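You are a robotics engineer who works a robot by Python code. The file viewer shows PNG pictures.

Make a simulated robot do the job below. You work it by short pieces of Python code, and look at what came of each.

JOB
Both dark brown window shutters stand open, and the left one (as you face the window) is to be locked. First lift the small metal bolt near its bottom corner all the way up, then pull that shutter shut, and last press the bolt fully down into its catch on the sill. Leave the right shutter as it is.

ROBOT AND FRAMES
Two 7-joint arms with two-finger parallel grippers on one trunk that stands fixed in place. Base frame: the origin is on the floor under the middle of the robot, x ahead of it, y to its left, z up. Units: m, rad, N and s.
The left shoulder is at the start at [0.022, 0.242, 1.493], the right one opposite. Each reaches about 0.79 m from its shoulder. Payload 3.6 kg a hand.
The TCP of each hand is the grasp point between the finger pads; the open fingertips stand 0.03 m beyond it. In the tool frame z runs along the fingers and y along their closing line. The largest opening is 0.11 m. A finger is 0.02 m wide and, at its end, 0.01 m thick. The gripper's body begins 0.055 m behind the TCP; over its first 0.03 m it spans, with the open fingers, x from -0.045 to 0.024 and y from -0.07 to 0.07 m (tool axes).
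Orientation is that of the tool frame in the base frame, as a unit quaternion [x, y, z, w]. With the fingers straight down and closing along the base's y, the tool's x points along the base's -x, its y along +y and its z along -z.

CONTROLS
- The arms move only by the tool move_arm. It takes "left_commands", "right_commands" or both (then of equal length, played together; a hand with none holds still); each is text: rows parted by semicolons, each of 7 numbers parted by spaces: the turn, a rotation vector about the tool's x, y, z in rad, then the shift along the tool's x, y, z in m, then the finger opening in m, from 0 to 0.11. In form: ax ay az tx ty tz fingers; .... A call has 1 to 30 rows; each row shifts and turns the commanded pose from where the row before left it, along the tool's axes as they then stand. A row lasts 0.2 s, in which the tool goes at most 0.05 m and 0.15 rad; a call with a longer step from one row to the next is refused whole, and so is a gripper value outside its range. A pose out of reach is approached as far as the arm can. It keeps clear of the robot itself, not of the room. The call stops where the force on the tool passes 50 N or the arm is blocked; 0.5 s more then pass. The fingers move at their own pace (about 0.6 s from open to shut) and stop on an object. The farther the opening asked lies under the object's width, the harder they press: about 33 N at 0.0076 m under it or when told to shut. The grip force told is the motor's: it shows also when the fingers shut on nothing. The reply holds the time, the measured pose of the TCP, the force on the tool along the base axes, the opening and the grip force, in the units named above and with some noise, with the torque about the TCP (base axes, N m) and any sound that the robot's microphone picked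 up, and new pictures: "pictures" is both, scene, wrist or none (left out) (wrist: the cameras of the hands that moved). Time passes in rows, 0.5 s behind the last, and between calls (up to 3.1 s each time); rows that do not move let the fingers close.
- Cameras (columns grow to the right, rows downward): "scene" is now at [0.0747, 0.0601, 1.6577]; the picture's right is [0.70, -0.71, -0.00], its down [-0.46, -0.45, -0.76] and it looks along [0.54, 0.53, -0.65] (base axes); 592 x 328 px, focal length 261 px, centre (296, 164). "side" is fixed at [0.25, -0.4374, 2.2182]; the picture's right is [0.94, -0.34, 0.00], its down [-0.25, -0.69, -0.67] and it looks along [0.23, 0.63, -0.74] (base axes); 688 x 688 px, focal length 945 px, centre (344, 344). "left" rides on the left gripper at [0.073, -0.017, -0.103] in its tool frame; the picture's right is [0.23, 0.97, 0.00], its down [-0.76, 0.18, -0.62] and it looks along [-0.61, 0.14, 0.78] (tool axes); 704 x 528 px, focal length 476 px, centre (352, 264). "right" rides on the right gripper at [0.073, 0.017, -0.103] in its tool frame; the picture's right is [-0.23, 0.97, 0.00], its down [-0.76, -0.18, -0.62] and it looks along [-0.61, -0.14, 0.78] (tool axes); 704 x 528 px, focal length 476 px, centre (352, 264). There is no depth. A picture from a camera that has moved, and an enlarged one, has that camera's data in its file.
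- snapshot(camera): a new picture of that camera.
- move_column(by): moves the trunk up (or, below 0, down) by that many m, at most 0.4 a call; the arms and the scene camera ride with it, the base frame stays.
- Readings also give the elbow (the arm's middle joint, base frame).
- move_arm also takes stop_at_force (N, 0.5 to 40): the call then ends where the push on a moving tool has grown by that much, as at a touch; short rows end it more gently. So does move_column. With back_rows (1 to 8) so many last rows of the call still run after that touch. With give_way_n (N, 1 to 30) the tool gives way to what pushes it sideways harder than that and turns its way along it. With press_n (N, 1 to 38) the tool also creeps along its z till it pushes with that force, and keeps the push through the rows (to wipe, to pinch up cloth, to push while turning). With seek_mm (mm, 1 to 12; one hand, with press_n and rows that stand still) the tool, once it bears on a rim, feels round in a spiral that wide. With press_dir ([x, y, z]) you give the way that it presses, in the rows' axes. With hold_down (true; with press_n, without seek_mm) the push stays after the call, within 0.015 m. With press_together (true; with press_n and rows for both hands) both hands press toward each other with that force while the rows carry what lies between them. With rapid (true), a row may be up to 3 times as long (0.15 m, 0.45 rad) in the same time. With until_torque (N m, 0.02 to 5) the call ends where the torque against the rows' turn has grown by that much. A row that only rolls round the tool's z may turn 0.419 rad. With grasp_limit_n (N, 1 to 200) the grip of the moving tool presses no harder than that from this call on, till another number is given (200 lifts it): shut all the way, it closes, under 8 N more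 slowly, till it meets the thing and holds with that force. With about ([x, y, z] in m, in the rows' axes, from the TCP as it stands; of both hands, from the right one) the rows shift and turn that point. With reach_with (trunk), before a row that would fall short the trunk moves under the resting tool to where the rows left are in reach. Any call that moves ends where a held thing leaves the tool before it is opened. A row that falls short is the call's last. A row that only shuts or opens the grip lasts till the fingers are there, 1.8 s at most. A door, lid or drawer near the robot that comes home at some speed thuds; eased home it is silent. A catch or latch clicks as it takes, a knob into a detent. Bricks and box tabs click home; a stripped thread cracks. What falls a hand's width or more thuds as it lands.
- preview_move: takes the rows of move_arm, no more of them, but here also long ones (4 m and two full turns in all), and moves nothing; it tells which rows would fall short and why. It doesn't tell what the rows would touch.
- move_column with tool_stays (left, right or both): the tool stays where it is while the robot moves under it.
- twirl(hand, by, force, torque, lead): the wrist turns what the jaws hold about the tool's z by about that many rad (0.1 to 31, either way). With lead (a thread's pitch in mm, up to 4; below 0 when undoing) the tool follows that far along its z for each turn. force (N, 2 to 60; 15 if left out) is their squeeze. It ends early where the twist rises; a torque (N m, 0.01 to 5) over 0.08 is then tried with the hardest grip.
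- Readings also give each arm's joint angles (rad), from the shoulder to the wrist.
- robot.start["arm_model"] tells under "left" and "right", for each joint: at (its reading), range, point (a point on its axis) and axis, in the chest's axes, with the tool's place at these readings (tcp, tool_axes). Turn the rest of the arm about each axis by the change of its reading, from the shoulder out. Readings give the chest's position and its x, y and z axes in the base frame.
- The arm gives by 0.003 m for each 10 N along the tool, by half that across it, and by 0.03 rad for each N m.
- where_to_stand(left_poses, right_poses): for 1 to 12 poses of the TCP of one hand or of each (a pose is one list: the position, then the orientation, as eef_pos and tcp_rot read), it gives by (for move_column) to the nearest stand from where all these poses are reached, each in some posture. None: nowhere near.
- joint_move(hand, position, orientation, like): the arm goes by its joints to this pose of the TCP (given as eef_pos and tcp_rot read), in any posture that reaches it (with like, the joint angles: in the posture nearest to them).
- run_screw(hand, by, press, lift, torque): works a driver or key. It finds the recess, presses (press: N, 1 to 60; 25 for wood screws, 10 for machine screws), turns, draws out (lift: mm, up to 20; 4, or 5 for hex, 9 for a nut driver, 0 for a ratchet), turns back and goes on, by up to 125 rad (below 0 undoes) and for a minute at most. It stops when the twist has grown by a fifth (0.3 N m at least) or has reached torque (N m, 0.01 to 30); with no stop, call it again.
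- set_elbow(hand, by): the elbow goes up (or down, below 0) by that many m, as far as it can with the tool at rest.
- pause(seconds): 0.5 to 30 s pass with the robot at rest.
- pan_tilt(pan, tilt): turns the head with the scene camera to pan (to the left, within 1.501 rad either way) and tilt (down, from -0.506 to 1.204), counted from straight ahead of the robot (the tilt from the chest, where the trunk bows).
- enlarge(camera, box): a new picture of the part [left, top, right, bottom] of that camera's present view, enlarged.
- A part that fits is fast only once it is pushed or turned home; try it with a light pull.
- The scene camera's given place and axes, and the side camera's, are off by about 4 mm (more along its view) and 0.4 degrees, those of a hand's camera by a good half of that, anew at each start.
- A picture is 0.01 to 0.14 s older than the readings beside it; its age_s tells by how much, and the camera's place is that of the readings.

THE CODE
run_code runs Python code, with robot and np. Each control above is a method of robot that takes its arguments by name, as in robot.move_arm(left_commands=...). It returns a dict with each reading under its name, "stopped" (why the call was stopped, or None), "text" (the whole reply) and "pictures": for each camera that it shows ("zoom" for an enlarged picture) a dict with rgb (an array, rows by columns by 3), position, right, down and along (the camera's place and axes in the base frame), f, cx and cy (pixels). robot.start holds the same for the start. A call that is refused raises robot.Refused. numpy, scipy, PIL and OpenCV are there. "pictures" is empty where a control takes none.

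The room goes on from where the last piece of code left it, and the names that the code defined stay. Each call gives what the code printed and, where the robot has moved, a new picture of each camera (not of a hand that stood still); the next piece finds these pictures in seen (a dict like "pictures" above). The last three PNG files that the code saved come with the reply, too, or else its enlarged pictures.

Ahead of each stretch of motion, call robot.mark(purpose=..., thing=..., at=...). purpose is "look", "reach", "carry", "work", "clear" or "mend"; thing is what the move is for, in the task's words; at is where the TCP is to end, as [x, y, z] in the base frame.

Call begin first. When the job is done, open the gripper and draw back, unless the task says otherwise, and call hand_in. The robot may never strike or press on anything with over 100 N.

Request:
begin()

```text
The code runs in /workdir/runs/start0.
time: 0.0
left_eef_pos: [0.3442, 0.358, 1.4184]
left_tcp_rot: [-0.001, 1.0, 0.0, 0.0]
left_force: [0.2, -0.6, 0.9]
left_torque: [0.0, 0.03, -0.02]
left_grip_width: 0.1097
left_gripper_force: 0.1
left_joint angles: [-0.215, 2.246, 0.243, 2.053, 2.59, -1.491, 0.981]
left_elbow: [0.0931, 0.4813, 1.6831]
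right_eef_pos: [0.346, -0.024, 1.4794]
right_tcp_rot: [0.0, 1.0, 0.0, -0.001]
right_force: [-0.2, -0.5, -0.5]
right_torque: [0.02, -0.03, 0.0]
right_grip_width: 0.1098
right_gripper_force: 0.0
right_joint angles: [2.058, 0.305, -1.55, 1.756, -1.758, 2.016, -2.337]
right_elbow: [0.2953, -0.3074, 1.6352]
trunk travel left (down, up): [-0.606, 0.157]
chest position: [0.0026, 0.0005, 1.4923]
chest axes: [[1.0, 0.0, -0.0067], [0.0, 1.0, -0.0002], [0.0067, 0.0002, 1.0]]
head pan, tilt: [0.775, 0.707]
at 0 s; pictures: scene, right, left, side
```

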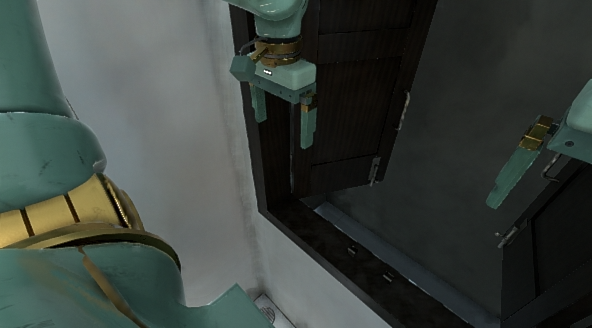

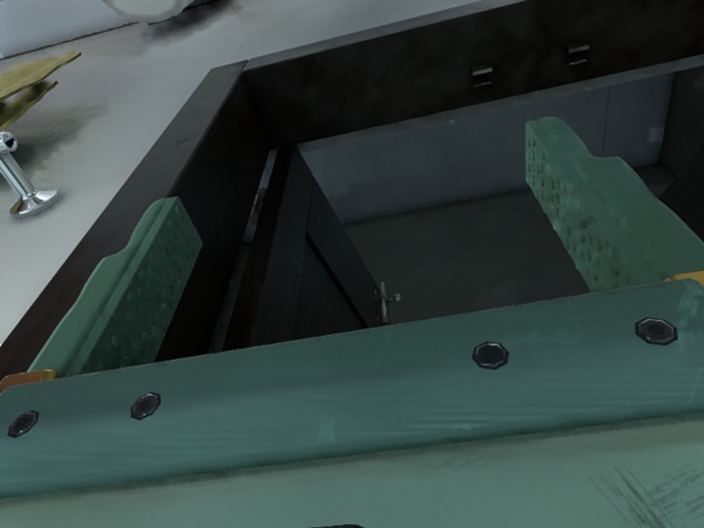

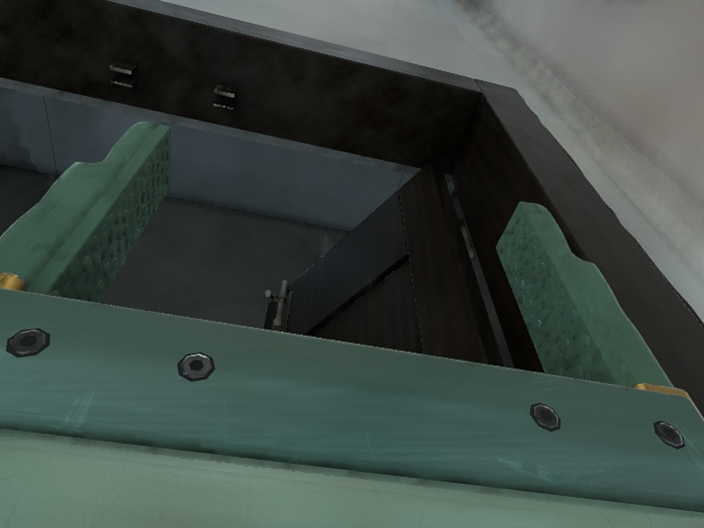

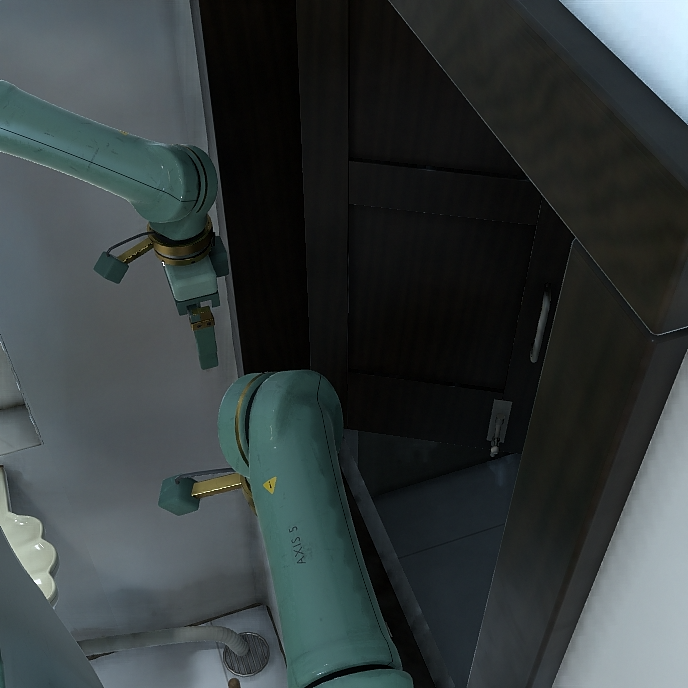

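```python
import numpy as np, cv2
from PIL import Image
print(robot.start.keys())
print(robot.start['arm_model'])
for k,p in robot.start['pictures'].items():
    print(k,{a:(b if a!='rgb' else b.shape) for a,b in p.items()})
def save(p,name,gamma=0.55,scale=1):
    im=(255*(p['rgb']/255.0)**gamma).astype(np.uint8)
    if scale!=1: im=cv2.resize(im,None,fx=scale,fy=scale,interpolation=cv2.INTER_CUBIC)
    Image.fromarray(im).save(name)
z1=robot.enlarge(camera='side',box=[440,370,560,490])['pictures']['zoom']; save(z1,'z1.png')
z2=robot.enlarge(camera='scene',box=[340,140,410,210])['pictures']['zoom']; save(z2,'z2.png')
save(robot.start['pictures']['scene'],'s.png',scale=2)
for z in (z1,z2): print({a:(b if a!='rgb' else b.shape) for a,b in z.items()})
```

```text
dict_keys(['stopped', 'text', 'time', 'left_eef_pos', 'left_tcp_rot', 'left_force', 'left_torque', 'left_grip_width', 'left_gripper_force', 'left_joint angles', 'left_elbow', 'right_eef_pos', 'right_tcp_rot', 'right_force', 'right_torque', 'right_grip_width', 'right_gripper_force', 'right_joint angles', 'right_elbow', 'trunk travel left (down, up)', 'chest position', 'chest axes', 'head pan, tilt', 'pictures', 'arm_model'])
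{'left': {'at': [-0.21485, 2.24641, 0.2419, 2.05321, 2.58972, -1.49034, 0.98018], 'range': [[-1.15192, 2.96706], [-0.40143, 2.56563], [-2.56563, 2.56563], [0.03491, 2.51327], [-2.86234, 2.86234], [-2.86234, 2.86234], [-3.00197, 3.00197]], 'point': [[0.0195, 0.1735, 0.0003], [0.0195, 0.2415, 0.0003], [0.032, 0.3145, 0.0575], [0.0898, 0.4806, 0.1903], [0.1817, 0.4531, 0.1776], [0.3411, 0.3562, 0.118], [0.3414, 0.3562, 0.063]], 'axis': [[0.0, -1.0, -0.0002], [0.9771, 0.0, -0.2128], [-0.1331, -0.7803, -0.6111], [0.0728, 0.6073, -0.7912], [-0.8139, 0.4947, 0.3048], [-0.7225, -0.4826, 0.495], [-0.0071, -0.0001, 1.0]], 'slides': [False, False, False, False, False, False, False], 'tcp': [0.3424, 0.3562, -0.072], 'tool_axes': [[-1.0, -0.0005, -0.0071], [-0.0005, 1.0, 0.0001], [0.0071, 0.0001, -1.0]]}, 'right': {'at': [2.05774, 0.30473, -1.55055, 1.75615, -1.75737, 2.01498, -2.33734], 'range': [[-1.15192, 2.96706], [-0.40143, 2.56563], [-2.56563, 2.56563], [0.03491, 2.51327], [-2.86234, 2.86234], [-2.86234, 2.86234], [-3.00197, 3.00197]], 'point': [[0.0195, -0.1739, 0.0002], [0.0195, -0.2419, 0.0002], [0.0984, -0.27, 0.042], [0.2899, -0.3077, 0.1442], [0.3243, -0.2197, 0.1646], [0.343, -0.0253, 0.179], [0.3433, -0.0253, 0.124]], 'axis': [[0.0, -1.0, -0.0002], [0.4682, 0.0001, -0.8836], [0.8429, -0.3, 0.4466], [-0.4735, -0.0195, 0.8806], [0.0957, 0.9927, 0.0735], [-0.6211, 0.601, -0.5031], [0.0055, 0.0008, -1.0]], 'slides': [False, False, False, False, False, False, False], 'tcp': [0.3441, -0.0252, -0.011], 'tool_axes': [[-1.0, -0.0001, -0.0055], [-0.0001, 1.0, 0.0008], [0.0055, 0.0008, -1.0]]}}
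scene {'position': array([0.0747, 0.0601, 1.6577]), 'right': array([ 6.995e-01, -7.147e-01, -1.000e-04]), 'down': array([-0.4646, -0.4546, -0.7599]), 'along': array([ 0.543 ,  0.5316, -0.65  ]), 'f': 261.3, 'cx': 296.0, 'cy': 164.0, 'age_s': 0.029, 'rgb': (328, 592, 3)}
right {'position': array([ 0.2738, -0.0073,  1.5825]), 'right': array([ 2.274e-01,  9.738e-01, -6.000e-04]), 'down': array([ 0.7625, -0.1777,  0.6221]), 'along': array([ 0.6057, -0.1419, -0.7829]), 'f': 475.5, 'cx': 352.0, 'cy': 264.0, 'age_s': 0.037, 'rgb': (528, 704, 3)}
left {'position': array([0.2727, 0.3413, 1.521 ]), 'right': array([-0.2276,  0.9737,  0.0011]), 'down': array([0.7623, 0.1775, 0.6225]), 'along': array([ 0.606 ,  0.1424, -0.7826]), 'f': 475.5, 'cx': 352.0, 'cy': 264.0, 'age_s': 0.021, 'rgb': (528, 704, 3)}
side {'position': array([ 0.25  , -0.4374,  2.2182]), 'right': array([ 0.9406, -0.3396,  0.    ]), 'down': array([-0.2509, -0.6948, -0.674 ]), 'along': array([ 0.2289,  0.6339, -0.7387]), 'f': 945.1, 'cx': 344.0, 'cy': 344.0, 'age_s': 0.018, 'rgb': (688, 688, 3)}
{'position': array([ 0.25  , -0.4374,  2.2182]), 'right': array([ 0.9406, -0.3396,  0.    ]), 'down': array([-0.2509, -0.6948, -0.674 ]), 'along': array([ 0.2289,  0.6339, -0.7387]), 'f': 5418.8, 'cx': -550.4, 'cy': -149.1, 'age_s': 0.018, 'rgb': (688, 688, 3)}
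{'position': array([0.0747, 0.0601, 1.6577]), 'right': array([ 6.995e-01, -7.147e-01, -1.000e-04]), 'down': array([-0.4646, -0.4546, -0.7599]), 'along': array([ 0.543 ,  0.5316, -0.65  ]), 'f': 1224.4, 'cx': -74.2, 'cy': 112.5, 'age_s': 0.029, 'rgb': (328, 592, 3)}
at 0 s; pictures: z1.png, z2.png, s.png
```

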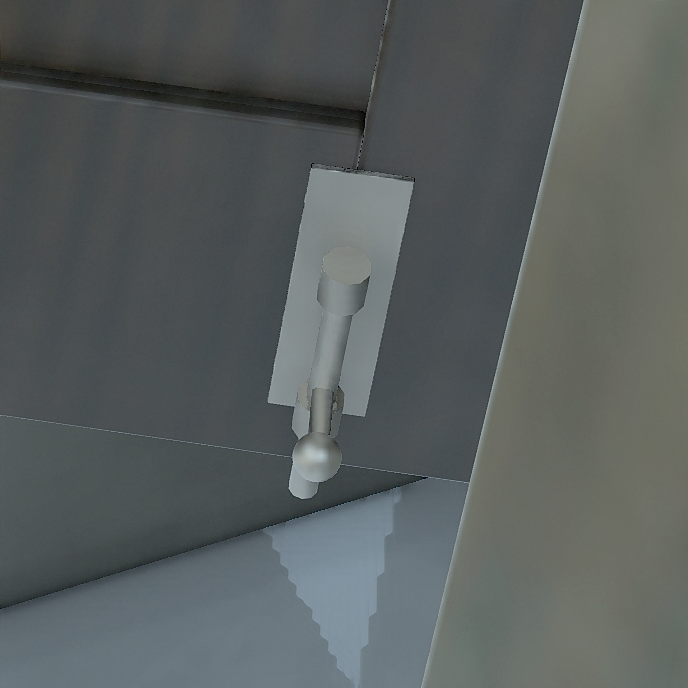

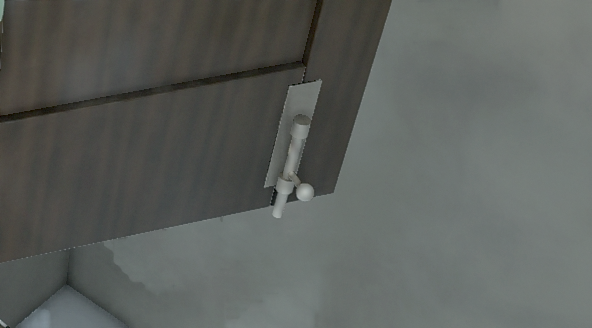

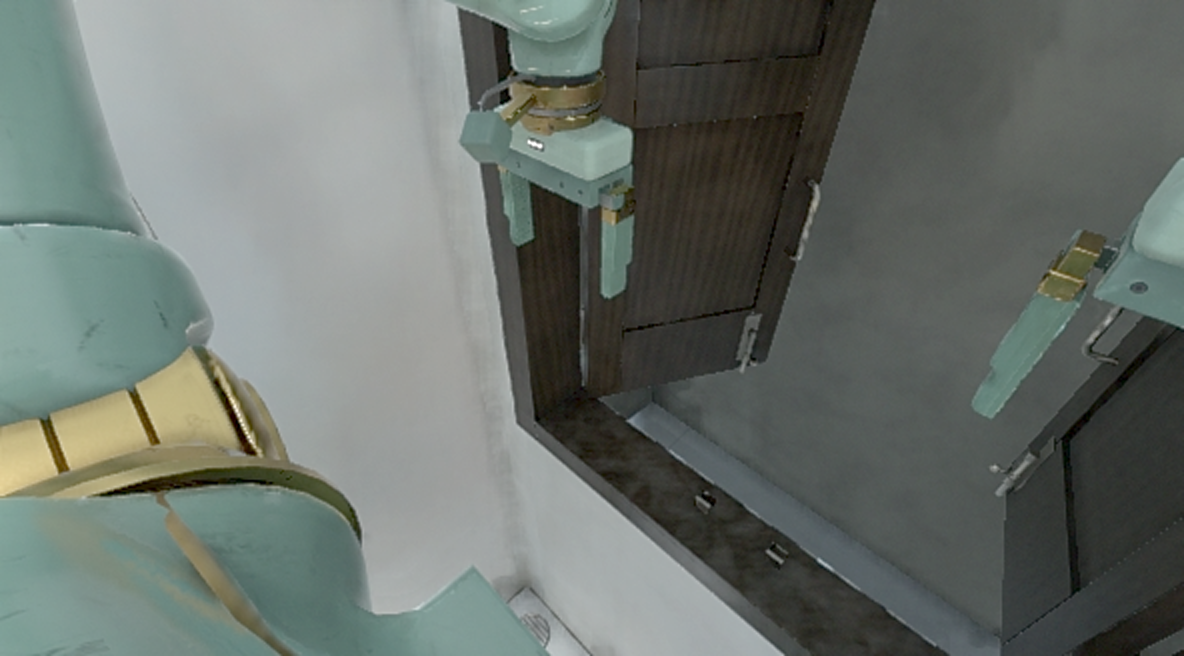

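```python
z3=robot.enlarge(camera='left',box=[230,255,330,335])['pictures']['zoom']; save(z3,'z3.png')
z4=robot.enlarge(camera='left',box=[90,40,260,140])['pictures']['zoom']; save(z4,'z4.png',0.45)
z5=robot.enlarge(camera='scene',box=[335,230,405,290])['pictures']['zoom']; save(z5,'z5.png',0.45,2)
```

```text
at 0 s; pictures: z3.png, z4.png, z5.png
```

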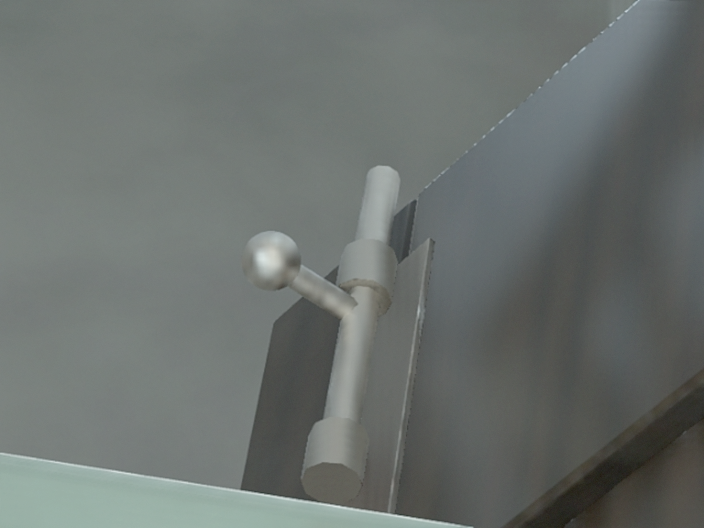

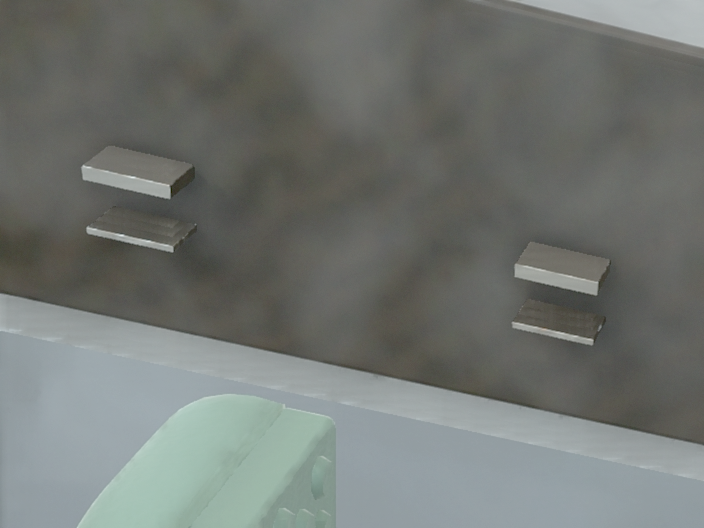

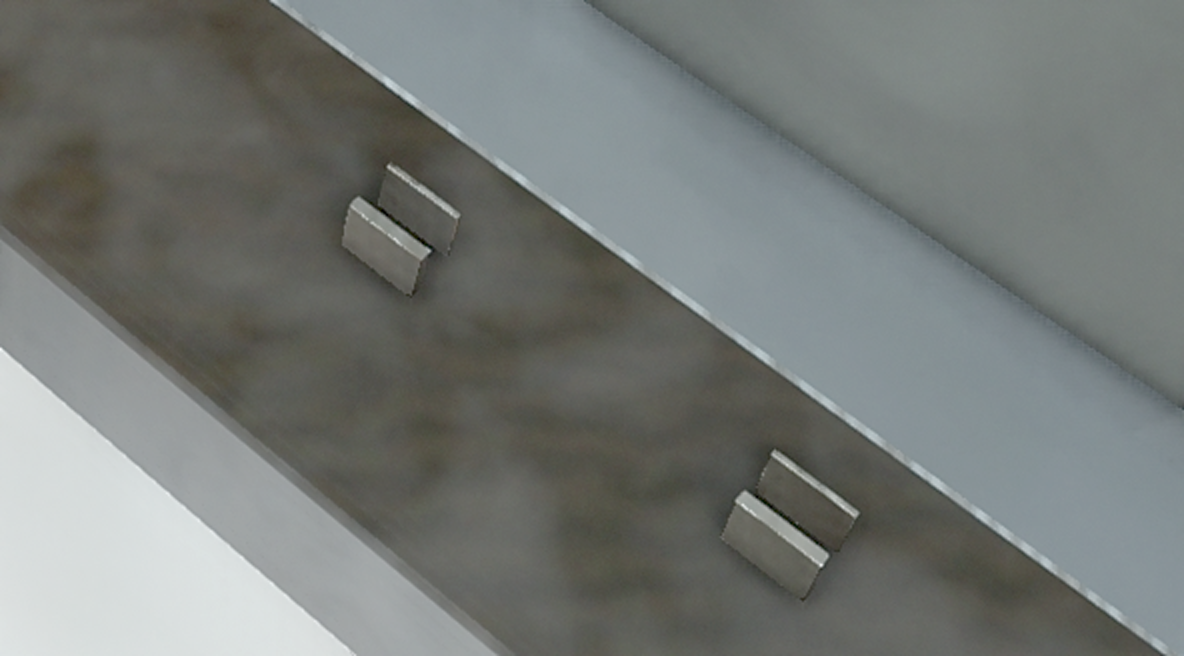

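```python
def ray(p,u,v):
    d=np.array(p['along'])+np.array(p['right'])*(u-p['cx'])/p['f']+np.array(p['down'])*(v-p['cy'])/p['f']
    return np.array(p['position']),d/np.linalg.norm(d)
def tri(*obs):
    A=np.zeros((3,3));b=np.zeros(3);R=[]
    for p,u,v in obs:
        o,d=ray(p,u,v);M=np.eye(3)-np.outer(d,d);A+=M;b+=M@o;R.append((o,M))
    x=np.linalg.solve(A,b)
    return x,[round(1000*np.linalg.norm(M@(x-o)),1) for o,M in R]
def proj(p,x):
    d=np.array(x)-p['position'];z=d@p['along']
    return np.array([p['cx']+p['f']*(d@p['right'])/z,p['cy']+p['f']*(d@p['down'])/z])
def onplane(p,u,v,n,c):
    o,d=ray(p,u,v);n=np.array(n,float);return o+d*(c-n@o)/(n@d)
np.set_printoptions(precision=4,suppress=True)
print('ball',tri((z1,317,457),(z2,305,192),(z3,271,260)))
print('rodtop',tri((z1,346,264),(z2,302,120),(z3,332,481)))
print('rodtip',tri((z1,302,490),(z2,277,215),(z3,384,174)))
print('plate BL',tri((z1,268,402),(z2,264,187),(z3,430,239)))
print('plate TL',tri((z1,311,167),(z2,289,86)))
print('plate TR',tri((z1,414,181),(z2,322,80)))
print('shutter corner',tri((z2,334,192),(z3,274,322)))
print('catchL near plate top +y',tri((z5,357/2,200/2),(z4,598,287)))
print('catchL near plate top -y',tri((z5,426/2,254/2),(z4,515,271)))
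print('catchL far plate top +y',tri((z5,390/2,165/2),(z4,594,342)))
print('catchL far plate top -y',tri((z5,459/2,215/2),(z4,512,325)))
print('catchR near +y',tri((z5,741/2,496/2),(z4,170,191)))
print('catchR near -y',tri((z5,825/2,561/2),(z4,82,173)))
z6=robot.enlarge(camera='side',box=[480,270,600,390])['pictures']['zoom']; save(z6,'z6.png')
z7=robot.enlarge(camera='scene',box=[370,80,440,140])['pictures']['zoom']; save(z7,'z7.png',0.5,2)
z8=robot.enlarge(camera='right',box=[450,10,620,120])['pictures']['zoom']; save(z8,'z8.png',0.45)
```

```text
ball (array([0.785 , 0.3298, 0.9758]), [np.float64(1.9), np.float64(3.8), np.float64(2.8)])
rodtop (array([0.7979, 0.3527, 1.0299]), [np.float64(1.8), np.float64(3.6), np.float64(3.0)])
rodtip (array([0.798 , 0.3526, 0.9241]), [np.float64(1.9), np.float64(3.9), np.float64(2.9)])
plate BL (array([0.7899, 0.366 , 0.9536]), [np.float64(1.9), np.float64(3.8), np.float64(2.8)])
plate TL (array([0.794 , 0.3702, 1.0569]), [np.float64(2.1), np.float64(2.1)])
plate TR (array([0.8184, 0.356 , 1.0569]), [np.float64(2.0), np.float64(2.0)])
shutter corner (array([0.836 , 0.3297, 0.9427]), [np.float64(1.0), np.float64(1.0)])
catchL near plate top +y (array([0.4946, 0.25  , 0.9533]), [np.float64(0.0), np.float64(0.0)])
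catchL near plate top -y (array([0.4949, 0.2268, 0.9533]), [np.float64(0.5), np.float64(0.5)])
catchL far plate top +y (array([0.5112, 0.2501, 0.952 ]), [np.float64(0.4), np.float64(0.4)])
catchL far plate top -y (array([0.5105, 0.227 , 0.9541]), [np.float64(0.5), np.float64(0.5)])
catchR near +y (array([0.4953, 0.1312, 0.9514]), [np.float64(0.3), np.float64(0.3)])
catchR near -y (array([0.4957, 0.1076, 0.9508]), [np.float64(0.6), np.float64(0.6)])
at 0 s; pictures: z6.png, z7.png, z8.png
```

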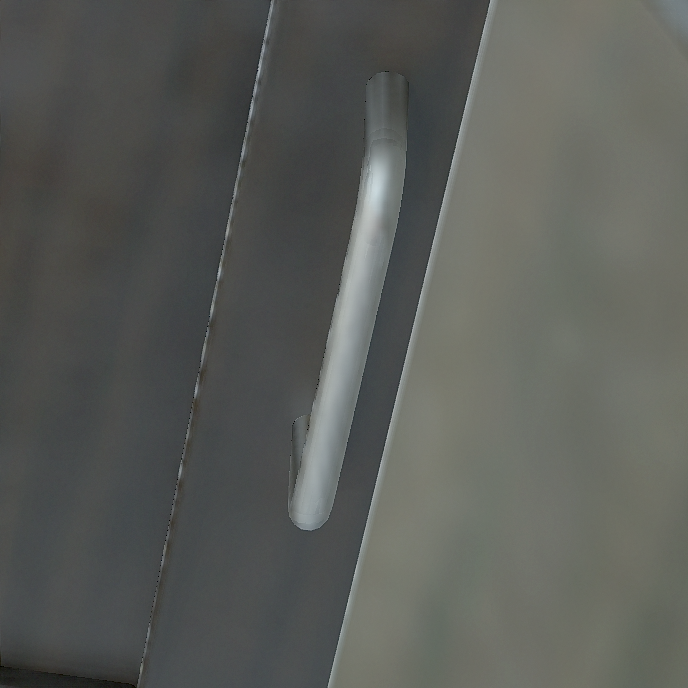

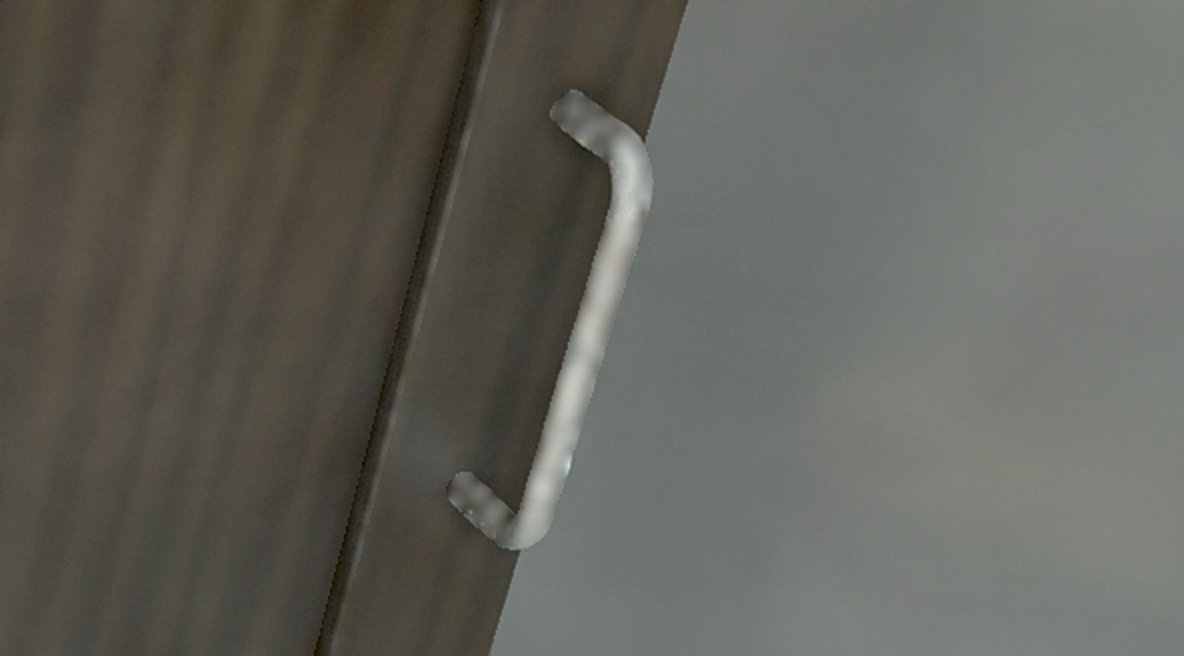

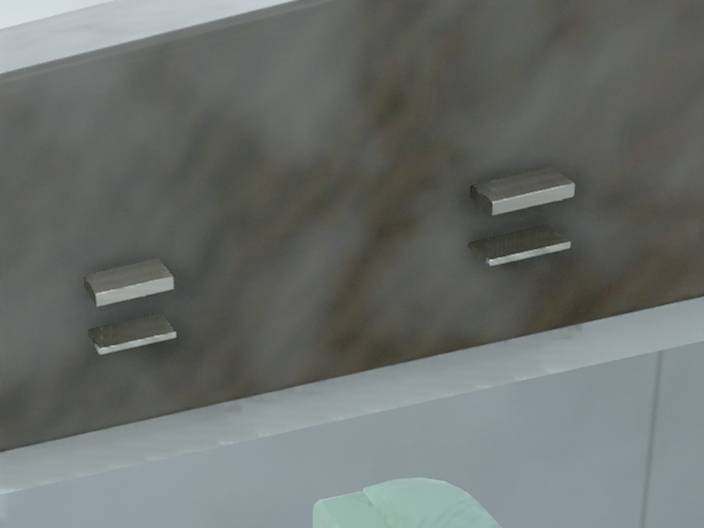

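```python
print('h top root',tri((z6,387,85),(z7,566/2,106/2)))
print('h bot root',tri((z6,311,428),(z7,460/2,488/2)))
print('h bot bend',tri((z6,309,512),(z7,525/2,532/2)))
print('h top bend',tri((z6,385,170),(z7,630/2,160/2)))
print('catchL near +y',tri((z5,357/2,200/2),(z4,598,287),(z8,574,190)))
print('catchL near -y',tri((z5,426/2,254/2),(z4,515,271),(z8,493,208)))
print('catchL far +y',tri((z5,390/2,165/2),(z4,594,342),(z8,570,244)))
print('catchL far -y',tri((z5,459/2,215/2),(z4,512,325),(z8,489,262)))
print('catchR near +y',tri((z5,741/2,496/2),(z4,170,191),(z8,174,283)))
print('catchR near -y',tri((z5,825/2,561/2),(z4,82,173),(z8,97,300)))
z9=robot.enlarge(camera='scene',box=[245,165,345,225])['pictures']['zoom']; save(z9,'z9.png',0.45,2)
z10=robot.enlarge(camera='left',box=[370,70,570,260])['pictures']['zoom']; save(z10,'z10.png',0.45)
save(robot.start['pictures']['side'],'side.png',0.5,1.5)
```

```text
h top root (array([0.8309, 0.3492, 1.3147]), [np.float64(2.1), np.float64(2.1)])
h bot root (array([0.8311, 0.3492, 1.1921]), [np.float64(1.8), np.float64(1.8)])
h bot bend (array([0.8148, 0.3205, 1.1967]), [np.float64(1.9), np.float64(1.9)])
h top bend (array([0.8175, 0.3239, 1.3128]), [np.float64(1.0), np.float64(1.0)])
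catchL near +y (array([0.4973, 0.2489, 0.9456]), [np.float64(3.3), np.float64(0.3), np.float64(3.4)])
catchL near -y (array([0.4973, 0.2254, 0.9457]), [np.float64(3.4), np.float64(1.0), np.float64(3.7)])
catchL far +y (array([0.5137, 0.2491, 0.9448]), [np.float64(3.1), np.float64(0.9), np.float64(3.4)])
catchL far -y (array([0.5136, 0.2254, 0.9455]), [np.float64(3.8), np.float64(1.1), np.float64(4.0)])
catchR near +y (array([0.4972, 0.1291, 0.9455]), [np.float64(3.0), np.float64(0.6), np.float64(3.2)])
catchR near -y (array([0.4973, 0.1053, 0.9454]), [np.float64(2.9), np.float64(1.1), np.float64(3.3)])
at 0 s; pictures: z9.png, z10.png, side.png
```

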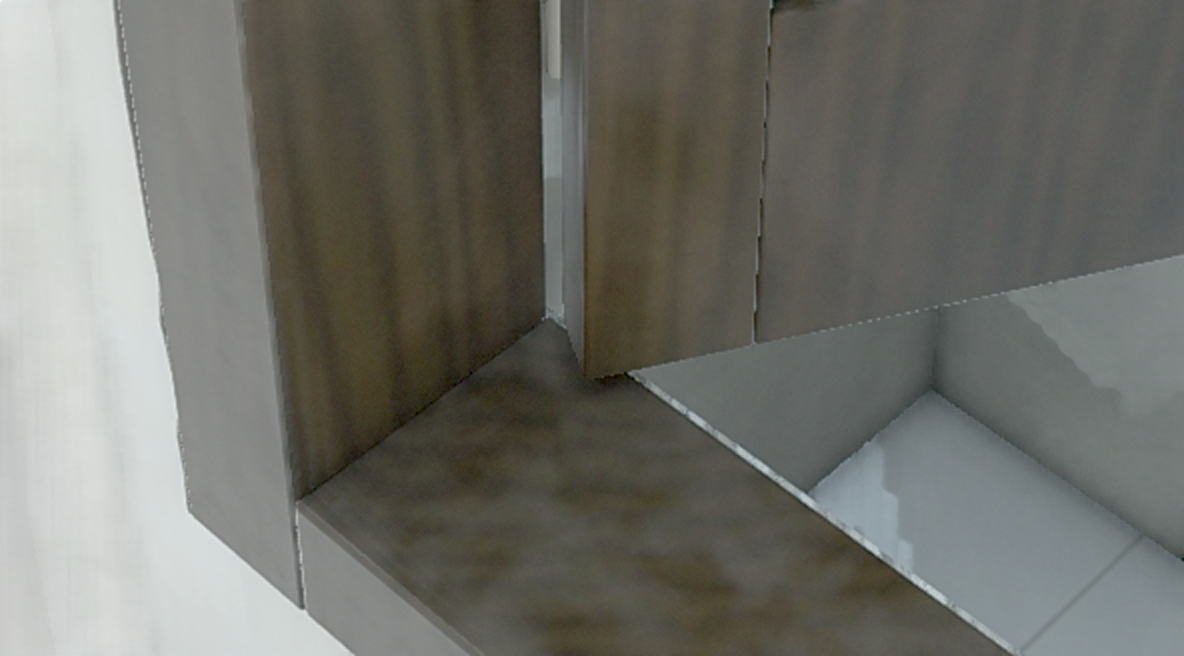

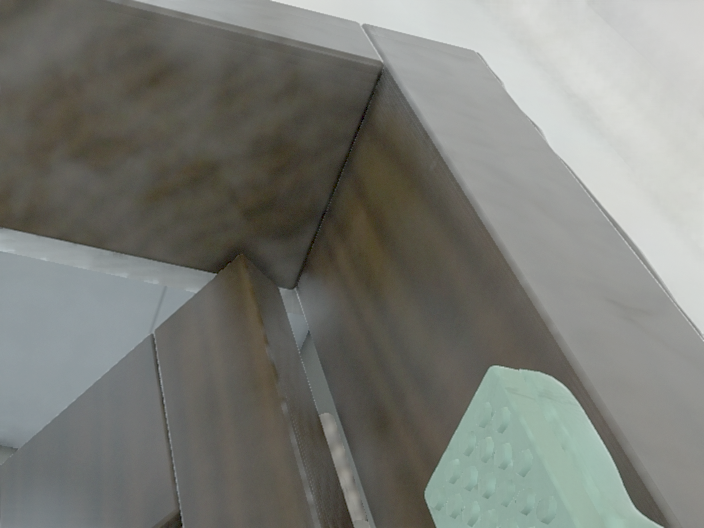

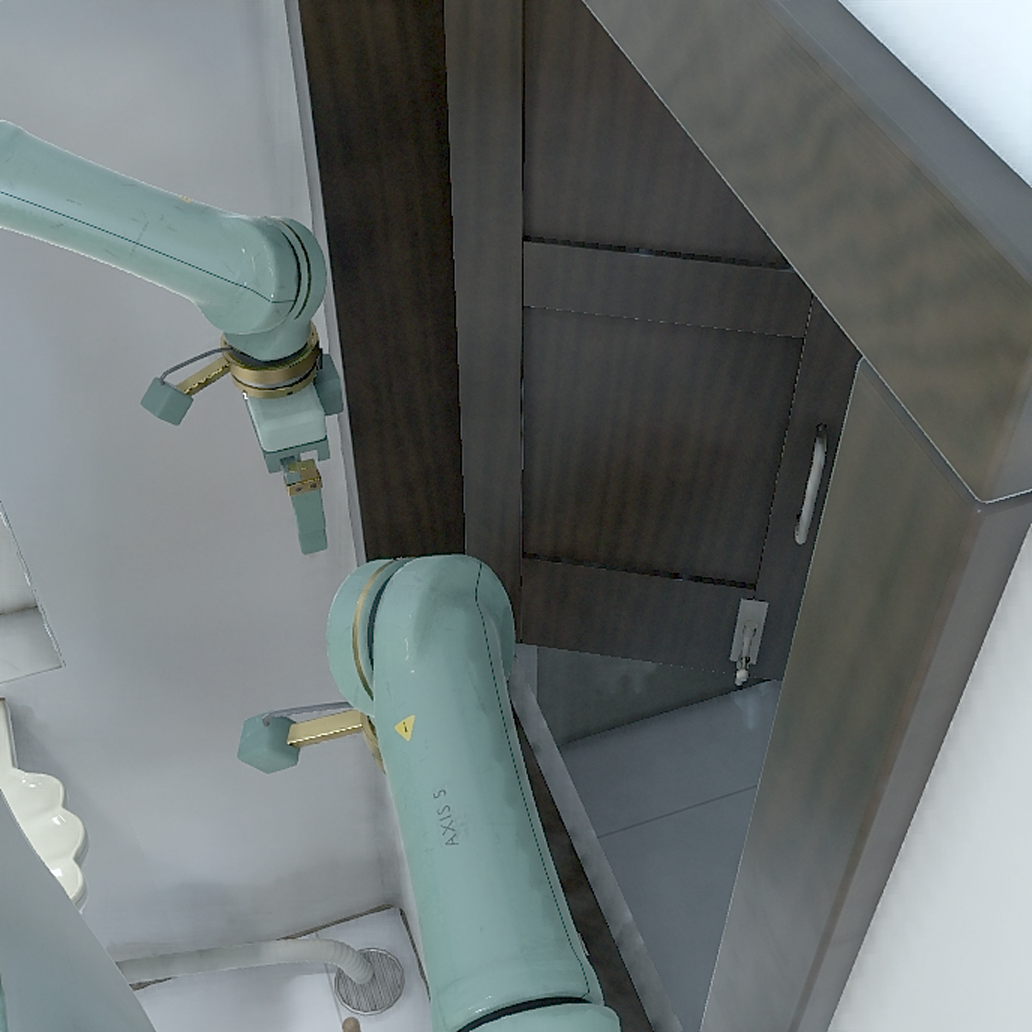

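```python
print('shutter inner bottom hinge corner',tri((z9,586/2,378/2),(z10,241,255)))
print('stile seam bottom',tri((z9,754/2,344/2),(z10,154,335),(robot.start['pictures']['side'],520/1.5,644/1.5)))
print('jamb outer bottom',tri((z9,546/2,318/2),(z10,296,287)))
print('jamb inner bottom',tri((z9,299/2,501/2),(z10,383,65)))
print('jamb inner bottom2',tri((z9,304/2,609/2),(z10,362,24)))
print('jamb inner bottom3',tri((z9,188/2,511/2),(z10,479,52)))
print('hinge knuckle bottom',tri((z9,555/2,78/2),(z10,326,414)))
z11=robot.enlarge(camera='right',box=[345,265,425,335])['pictures']['zoom']; save(z11,'z11.png',0.5)
z12=robot.enlarge(camera='scene',box=[485,210,545,255])['pictures']['zoom']; save(z12,'z12.png',0.5,2)
z13=robot.enlarge(camera='right',box=[190,40,370,220])['pictures']['zoom']; save(z13,'z13.png',0.45)
```

```text
shutter inner bottom hinge corner (array([0.5257, 0.5078, 0.9453]), [np.float64(1.4), np.float64(1.4)])
stile seam bottom (array([0.5868, 0.485 , 0.928 ]), [np.float64(3.4), np.float64(1.6), np.float64(2.0)])
jamb outer bottom (array([0.5397, 0.5415, 0.9378]), [np.float64(0.8), np.float64(0.8)])
jamb inner bottom (array([0.4284, 0.5409, 0.9383]), [np.float64(1.3), np.float64(1.3)])
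jamb inner bottom2 (array([0.428 , 0.5436, 0.8803]), [np.float64(1.6), np.float64(1.6)])
jamb inner bottom3 (array([0.4275, 0.6034, 0.8803]), [np.float64(1.8), np.float64(1.8)])
hinge knuckle bottom (array([0.5399, 0.5354, 1.0527]), [np.float64(1.0), np.float64(1.0)])
at 0 s; pictures: z11.png, z12.png, z13.png
```

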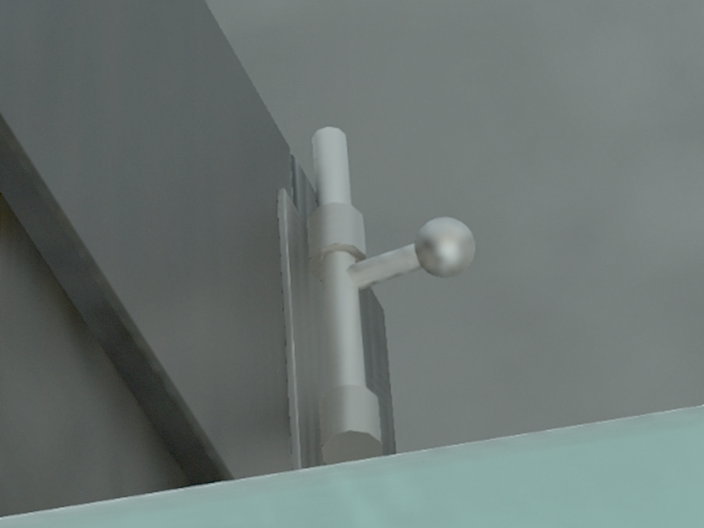

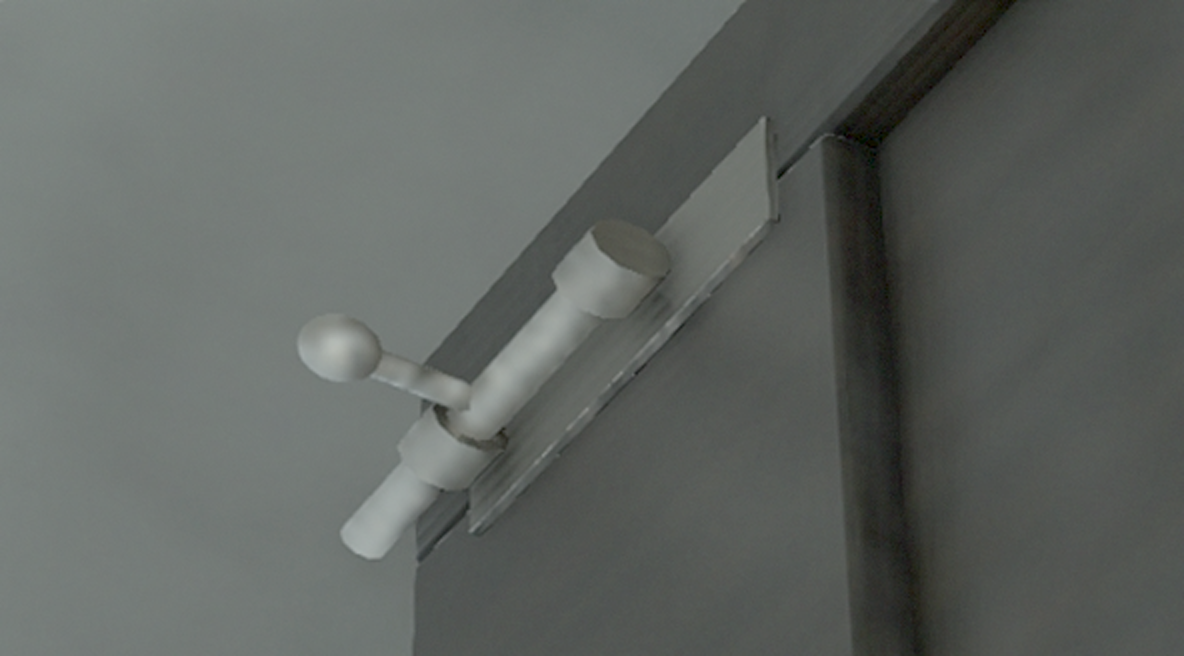

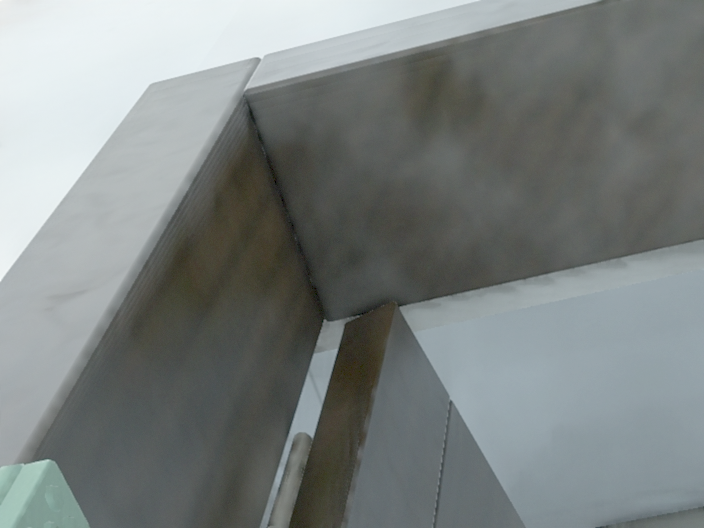

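```python
from scipy.optimize import least_squares
from scipy.spatial.transform import Rotation as Rot
S0=robot.start['pictures']
OBS=[]
def add(n,*o):
    for c,p,u,v in o: OBS.append((n,c,p,u,v))
add('ball',('side',z1,317,457),('scene',z2,305,192),('left',z3,271,260))
add('rodtop',('side',z1,346,264),('scene',z2,302,120),('left',z3,332,481))
add('rodtip',('side',z1,302,488),('scene',z2,277,214),('left',z3,384,176))
add('pBL',('side',z1,268,402),('scene',z2,264,187),('left',z3,430,239))
add('pTL',('side',z1,311,167),('scene',z2,289,86))
add('pTR',('side',z1,414,181),('scene',z2,322,80))
add('corner',('scene',z2,334,192),('left',z3,274,322))
add('cLn+',('scene',z5,357/2,200/2),('left',z4,598,287),('right',z8,574,190))
add('cLn-',('scene',z5,426/2,254/2),('left',z4,515,271),('right',z8,493,208))
add('cLf+',('scene',z5,390/2,165/2),('left',z4,594,342),('right',z8,570,244))
add('cLf-',('scene',z5,459/2,215/2),('left',z4,512,325),('right',z8,489,262))
add('cRn+',('scene',z5,741/2,496/2),('left',z4,170,191),('right',z8,174,283))
add('cRn-',('scene',z5,825/2,561/2),('left',z4,82,173),('right',z8,97,300))
add('hT',('side',z6,387,85),('scene',z7,566/2,106/2))
add('hB',('side',z6,311,428),('scene',z7,460/2,488/2))
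add('hBb',('side',z6,309,512),('scene',z7,525/2,532/2))
add('shc',('scene',z9,586/2,378/2),('left',z10,241,255))
add('seam',('scene',z9,754/2,344/2),('left',z10,154,335),('side',S0['side'],520/1.5,644/1.5))
add('jo',('scene',z9,546/2,318/2),('left',z10,296,287))
add('ji',('scene',z9,299/2,501/2),('left',z10,383,65))
add('ji2',('scene',z9,304/2,609/2),('left',z10,362,24))
add('ji3',('scene',z9,188/2,511/2),('left',z10,479,52))
add('knuckle',('scene',z9,555/2,78/2),('left',z10,326,414))
add('Rball',('scene',z12,339/2,347/2),('right',z11,445,247))
add('Rtop',('scene',z12,631/2,248/2),('right',z11,352,451))
add('Rtip',('scene',z12,365/2,540/2),('right',z11,329,137))
add('Rp',('scene',z12,470/2,531/2),('right',z11,283,188))
names=list(dict.fromkeys(o[0] for o in OBS)); cams=['scene','side','left','right']
def adj(p,e):
    R=np.array([p['right'],p['down'],p['along']]).T
    R2=R@Rot.from_rotvec(e[3:]).as_matrix()
    q=dict(p);q['position']=p['position']+R@e[:3];q['right'],q['down'],q['along']=R2.T
    return q
def solve(extra=None):
    global names
    names=list(dict.fromkeys(o[0] for o in OBS))
    X0=np.concatenate([np.zeros(6*len(cams))]+[tri(*[(p,u,v) for n_,c,p,u,v in OBS if n_==n])[0] for n in names])
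    def un(x): return {c:x[6*i:6*i+6] for i,c in enumerate(cams)},{n:x[6*len(cams)+3*i:6*len(cams)+3*i+3] for i,n in enumerate(names)}
    def res(x):
        E,P=un(x);r=[]
        for c in cams:
            k=1 if c in('scene','side') else .55
            r+=list(E[c][:3]/(k*np.array([.003,.003,.005])))+list(E[c][3:]/(k*.005))
        for n,c,p,u,v in OBS:
            r+=list((proj(adj(p,E[c]),P[n])-[u,v])/p['f']/max(0.0007,1.0/p['f']))
        s=.0007
        r+=list((P['rodtop']-P['rodtip'])[:2]/s)+list((P['Rtop']-P['Rtip'])[:2]/s)+list((P['hT']-P['hB'])[:2]/s)+list((P['pBL']-P['pTL'])[:2]/s)
        for a,b in [('ball','Rball'),('rodtop','Rtop'),('pBL','Rp'),('corner','shc'),('corner','seam'),('cLn+','cRn-'),('jo','ji')]:
            r.append((P[a][2]-P[b][2])/s)
        if extra: r+=extra(P)
        return np.array(r)
    s=least_squares(res,X0,x_scale=0.003,loss='soft_l1');print('cost',s.cost)
    return un(s.x)
E,P=solve()
for c in E: print(c,E[c])
for n in P: print(n,P[n])
d=P['corner']-P['shc'];print(np.linalg.norm(d),np.degrees(np.arctan2(d[0],-d[1])))
```

```text
cost 9.885301127371514
scene [ 0.0022  0.0013 -0.001  -0.0035  0.0008  0.0018]
side [-0.0004  0.0004  0.0014 -0.0009 -0.0005  0.0021]
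left [ 0.0008 -0.0005 -0.0003  0.      0.0006  0.0002]
right [ 0.0001  0.0009 -0.0003 -0.0022  0.0004  0.0005]
ball [0.7848 0.3286 0.9726]
rodtop [0.7976 0.3514 1.0271]
rodtip [0.7976 0.3515 0.9218]
pBL [0.7898 0.3649 0.9504]
pTL [0.7897 0.365  1.0582]
pTR [0.8141 0.3509 1.058 ]
corner [0.8529 0.3306 0.9231]
cLn+ [0.4999 0.2487 0.9391]
cLn- [0.4999 0.2249 0.9393]
cLf+ [0.5164 0.2488 0.9385]
cLf- [0.5164 0.2248 0.939 ]
cRn+ [0.4996 0.1277 0.9392]
cRn- [0.4998 0.1037 0.9391]
hT [0.8276 0.3448 1.3142]
hB [0.8276 0.3446 1.192 ]
hBb [0.8111 0.3159 1.1969]
shc [0.5358 0.515  0.9232]
seam [0.5881 0.4856 0.923 ]
jo [0.5484 0.5486 0.9186]
ji [0.4341 0.548  0.9188]
ji2 [0.433  0.5498 0.8615]
ji3 [0.4327 0.6115 0.8608]
knuckle [0.5515 0.5444 1.0327]
Rball [ 0.84   -0.0583  0.9726]
Rtop [ 0.845  -0.0841  1.0272]
Rtip [ 0.8449 -0.0842  0.9223]
Rp [ 0.8334 -0.0942  0.9504]
0.36675847035123454 59.82542734691664
at 0 s; pictures: none, as the robot has not moved
```

```python
def Rtool(yaw,pitch,roll=0):
    y,p=np.radians([yaw,pitch])
    z=np.array([np.cos(p)*np.cos(y),np.cos(p)*np.sin(y),-np.sin(p)]);yy=np.array([-np.sin(y),np.cos(y),0]);x=np.cross(yy,z)
    return Rot.from_matrix(np.array([x,yy,z]).T)*Rot.from_rotvec([0,0,np.radians(roll)])
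def pose(pt,R,off=0.02): return [float(a) for a in list(np.array(pt)-R.apply([0,0,off]))+list(R.as_quat())]
B0=P['ball'].copy()
r=robot.where_to_stand(left_poses=[pose(B0,Rtool(20,20))]);print(r)
for yaw in (10,30,45,60):
    for pit in (15,30,45,60,75):
        r=robot.where_to_stand(left_poses=[pose(B0,Rtool(yaw,pit))]);r2=robot.where_to_stand(right_poses=[pose(B0,Rtool(yaw,pit))])
        print(yaw,pit,r['text'][:120],'|',r2['text'][:80])
```

```text
{'stopped': None, 'text': 'by: -0.5', 'by': -0.5, 'pictures': {}}
10 15 by: -0.4 | by: None
10 30 by: -0.5 | by: None
10 45 by: -0.6 | by: None
10 60 by: -0.5 | by: None
10 75 by: None | by: None
30 15 by: -0.5 | by: None
30 30 by: -0.5 | by: None
30 45 by: -0.6 | by: None
30 60 by: -0.5 | by: None
30 75 by: None | by: None
45 15 by: -0.6 | by: None
45 30 by: -0.6 | by: None
45 45 by: -0.6 | by: None
45 60 by: None | by: None
45 75 by: None | by: None
60 15 by: -0.6 | by: None
60 30 by: -0.6 | by: None
60 45 by: -0.6 | by: None
60 60 by: None | by: None
60 75 by: None | by: None
at 0 s; pictures: scene, side
```

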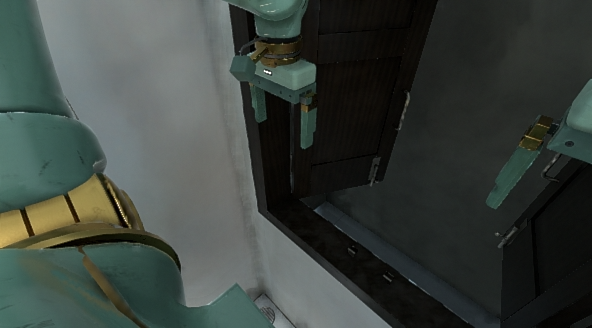

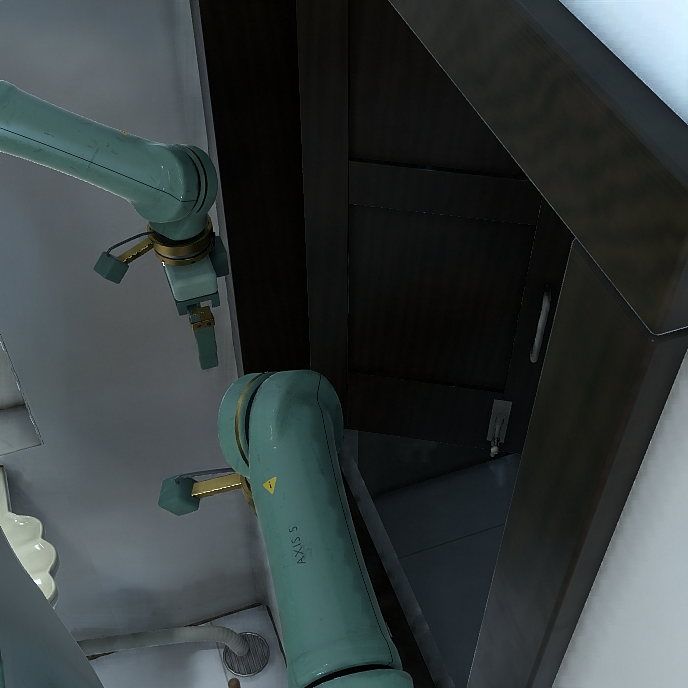

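```python
import time
t=time.time()
xs=np.arange(0.70,1.06,0.025)
print('    ',' '.join('%5.3f'%x for x in xs))
for z in (1.5,1.4,1.3,1.2,1.1,1.0,0.9,0.8,0.7):
    row=[]
    for x in xs:
        b=robot.where_to_stand(left_poses=[pose([x,0.24,z],Rtool(0,0),0)])['by']
        row.append('  -  ' if b is None else '%5.2f'%b)
        if b is None: break
    print(z,' ',' '.join(row))
    if time.time()-t>80: break
print(time.time()-t)
```

```text
0.700 0.725 0.750 0.775 0.800 0.825 0.850 0.875 0.900 0.925 0.950 0.975 1.000 1.025 1.050
1.5    0.00  0.00  0.00  0.00   -  
1.4   -0.10 -0.10 -0.10 -0.10   -  
1.3   -0.20 -0.30 -0.30 -0.30 -0.30 -0.40   -  
1.2   -0.20 -0.30 -0.40 -0.50 -0.50 -0.50 -0.50   -  
1.1   -0.30 -0.30 -0.40 -0.40 -0.50 -0.60 -0.60 -0.60 -0.60   -  
1.0   -0.30 -0.40 -0.40 -0.40 -0.50 -0.50 -0.60 -0.60 -0.60 -0.60 -0.60   -  
0.9   -0.40 -0.40 -0.50 -0.50 -0.50 -0.60 -0.60 -0.60 -0.60 -0.60 -0.60   -  
0.8   -0.50 -0.50 -0.50 -0.50 -0.60 -0.60 -0.60 -0.60 -0.60 -0.60 -0.60   -  
0.7   -0.50 -0.50 -0.60 -0.60 -0.60 -0.60 -0.60 -0.60 -0.60 -0.60   -  
4.626862525939941
at 0 s; pictures: scene, side
```

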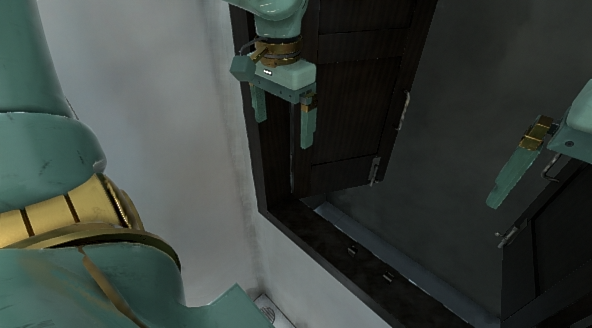

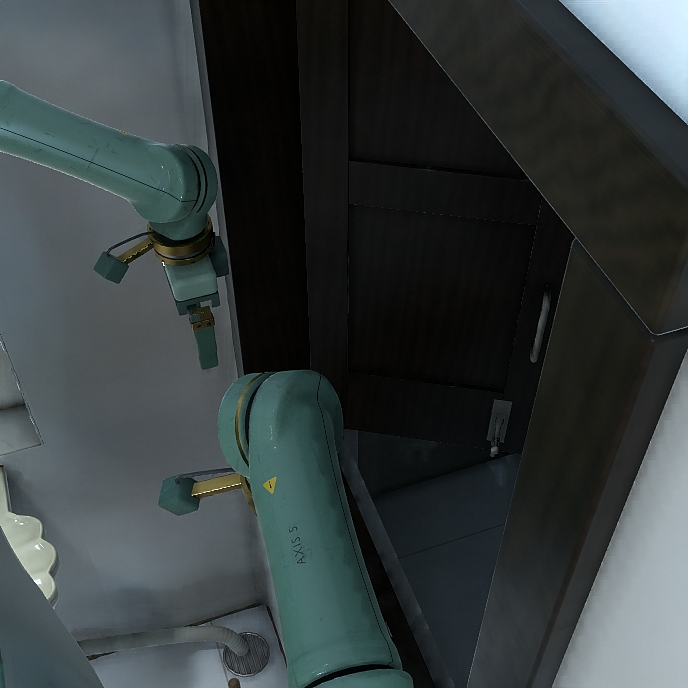

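```python
def by_for(x,z): return robot.where_to_stand(left_poses=[pose([x,0.242,z],Rtool(0,0),0)])['by']
for lv in (0,-0.1,-0.2,-0.3,-0.4,-0.5,-0.6):
    z=1.493+lv; lo,hi=0.7,1.05
    for i in range(8):
        m=(lo+hi)/2;b=by_for(m,z)
        if b is not None and b>=lv-1e-6: lo=m
        else: hi=m
    print(lv,round(lo,3))
H=np.array([0.5515,0.5444,0]);TH0=59.8
def ballat(th,z): 
    v=Rot.from_euler('z',th-TH0,degrees=True).apply(B0-H)+H; v[2]=z; return v
print(ballat(0,0.9726))
for roll in (90,-90):
  for yaw in (10,20,30):
    out=[]
    for pit in (10,15,20,25,30):
        ps=[pose(B0,Rtool(yaw,pit,roll)),pose(ballat(30,1.003),Rtool(yaw/2,pit,roll)),pose(ballat(0,1.003),Rtool(0,pit,roll)),pose(ballat(0,.9726),Rtool(0,pit,roll))]
        out.append((robot.where_to_stand(left_poses=ps[:1])['by'],robot.where_to_stand(left_poses=ps)['by']))
    print(roll,yaw,out)
```

```text
0 0.785
-0.1 0.715
-0.2 0.722
-0.3 0.748
-0.4 0.783
-0.5 0.829
-0.6 0.963
[0.4823 0.2342 0.9726]
90 10 [(-0.4, -0.3), (-0.4, -0.3), (-0.5, -0.3), (-0.5, -0.3), (-0.5, -0.3)]
90 20 [(-0.5, -0.3), (-0.5, -0.3), (-0.5, -0.3), (-0.5, -0.3), (-0.5, -0.3)]
90 30 [(-0.5, -0.3), (-0.5, -0.3), (-0.5, -0.3), (-0.5, -0.3), (-0.5, -0.3)]
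-90 10 [(-0.4, -0.3), (-0.4, -0.3), (-0.5, -0.3), (-0.5, -0.3), (-0.5, -0.3)]
-90 20 [(-0.5, -0.3), (-0.5, -0.3), (-0.5, -0.3), (-0.5, -0.3), (-0.5, -0.3)]
-90 30 [(-0.5, -0.3), (-0.5, -0.3), (-0.5, -0.3), (-0.5, -0.3), (-0.5, -0.3)]
at 0 s; pictures: scene, side
```

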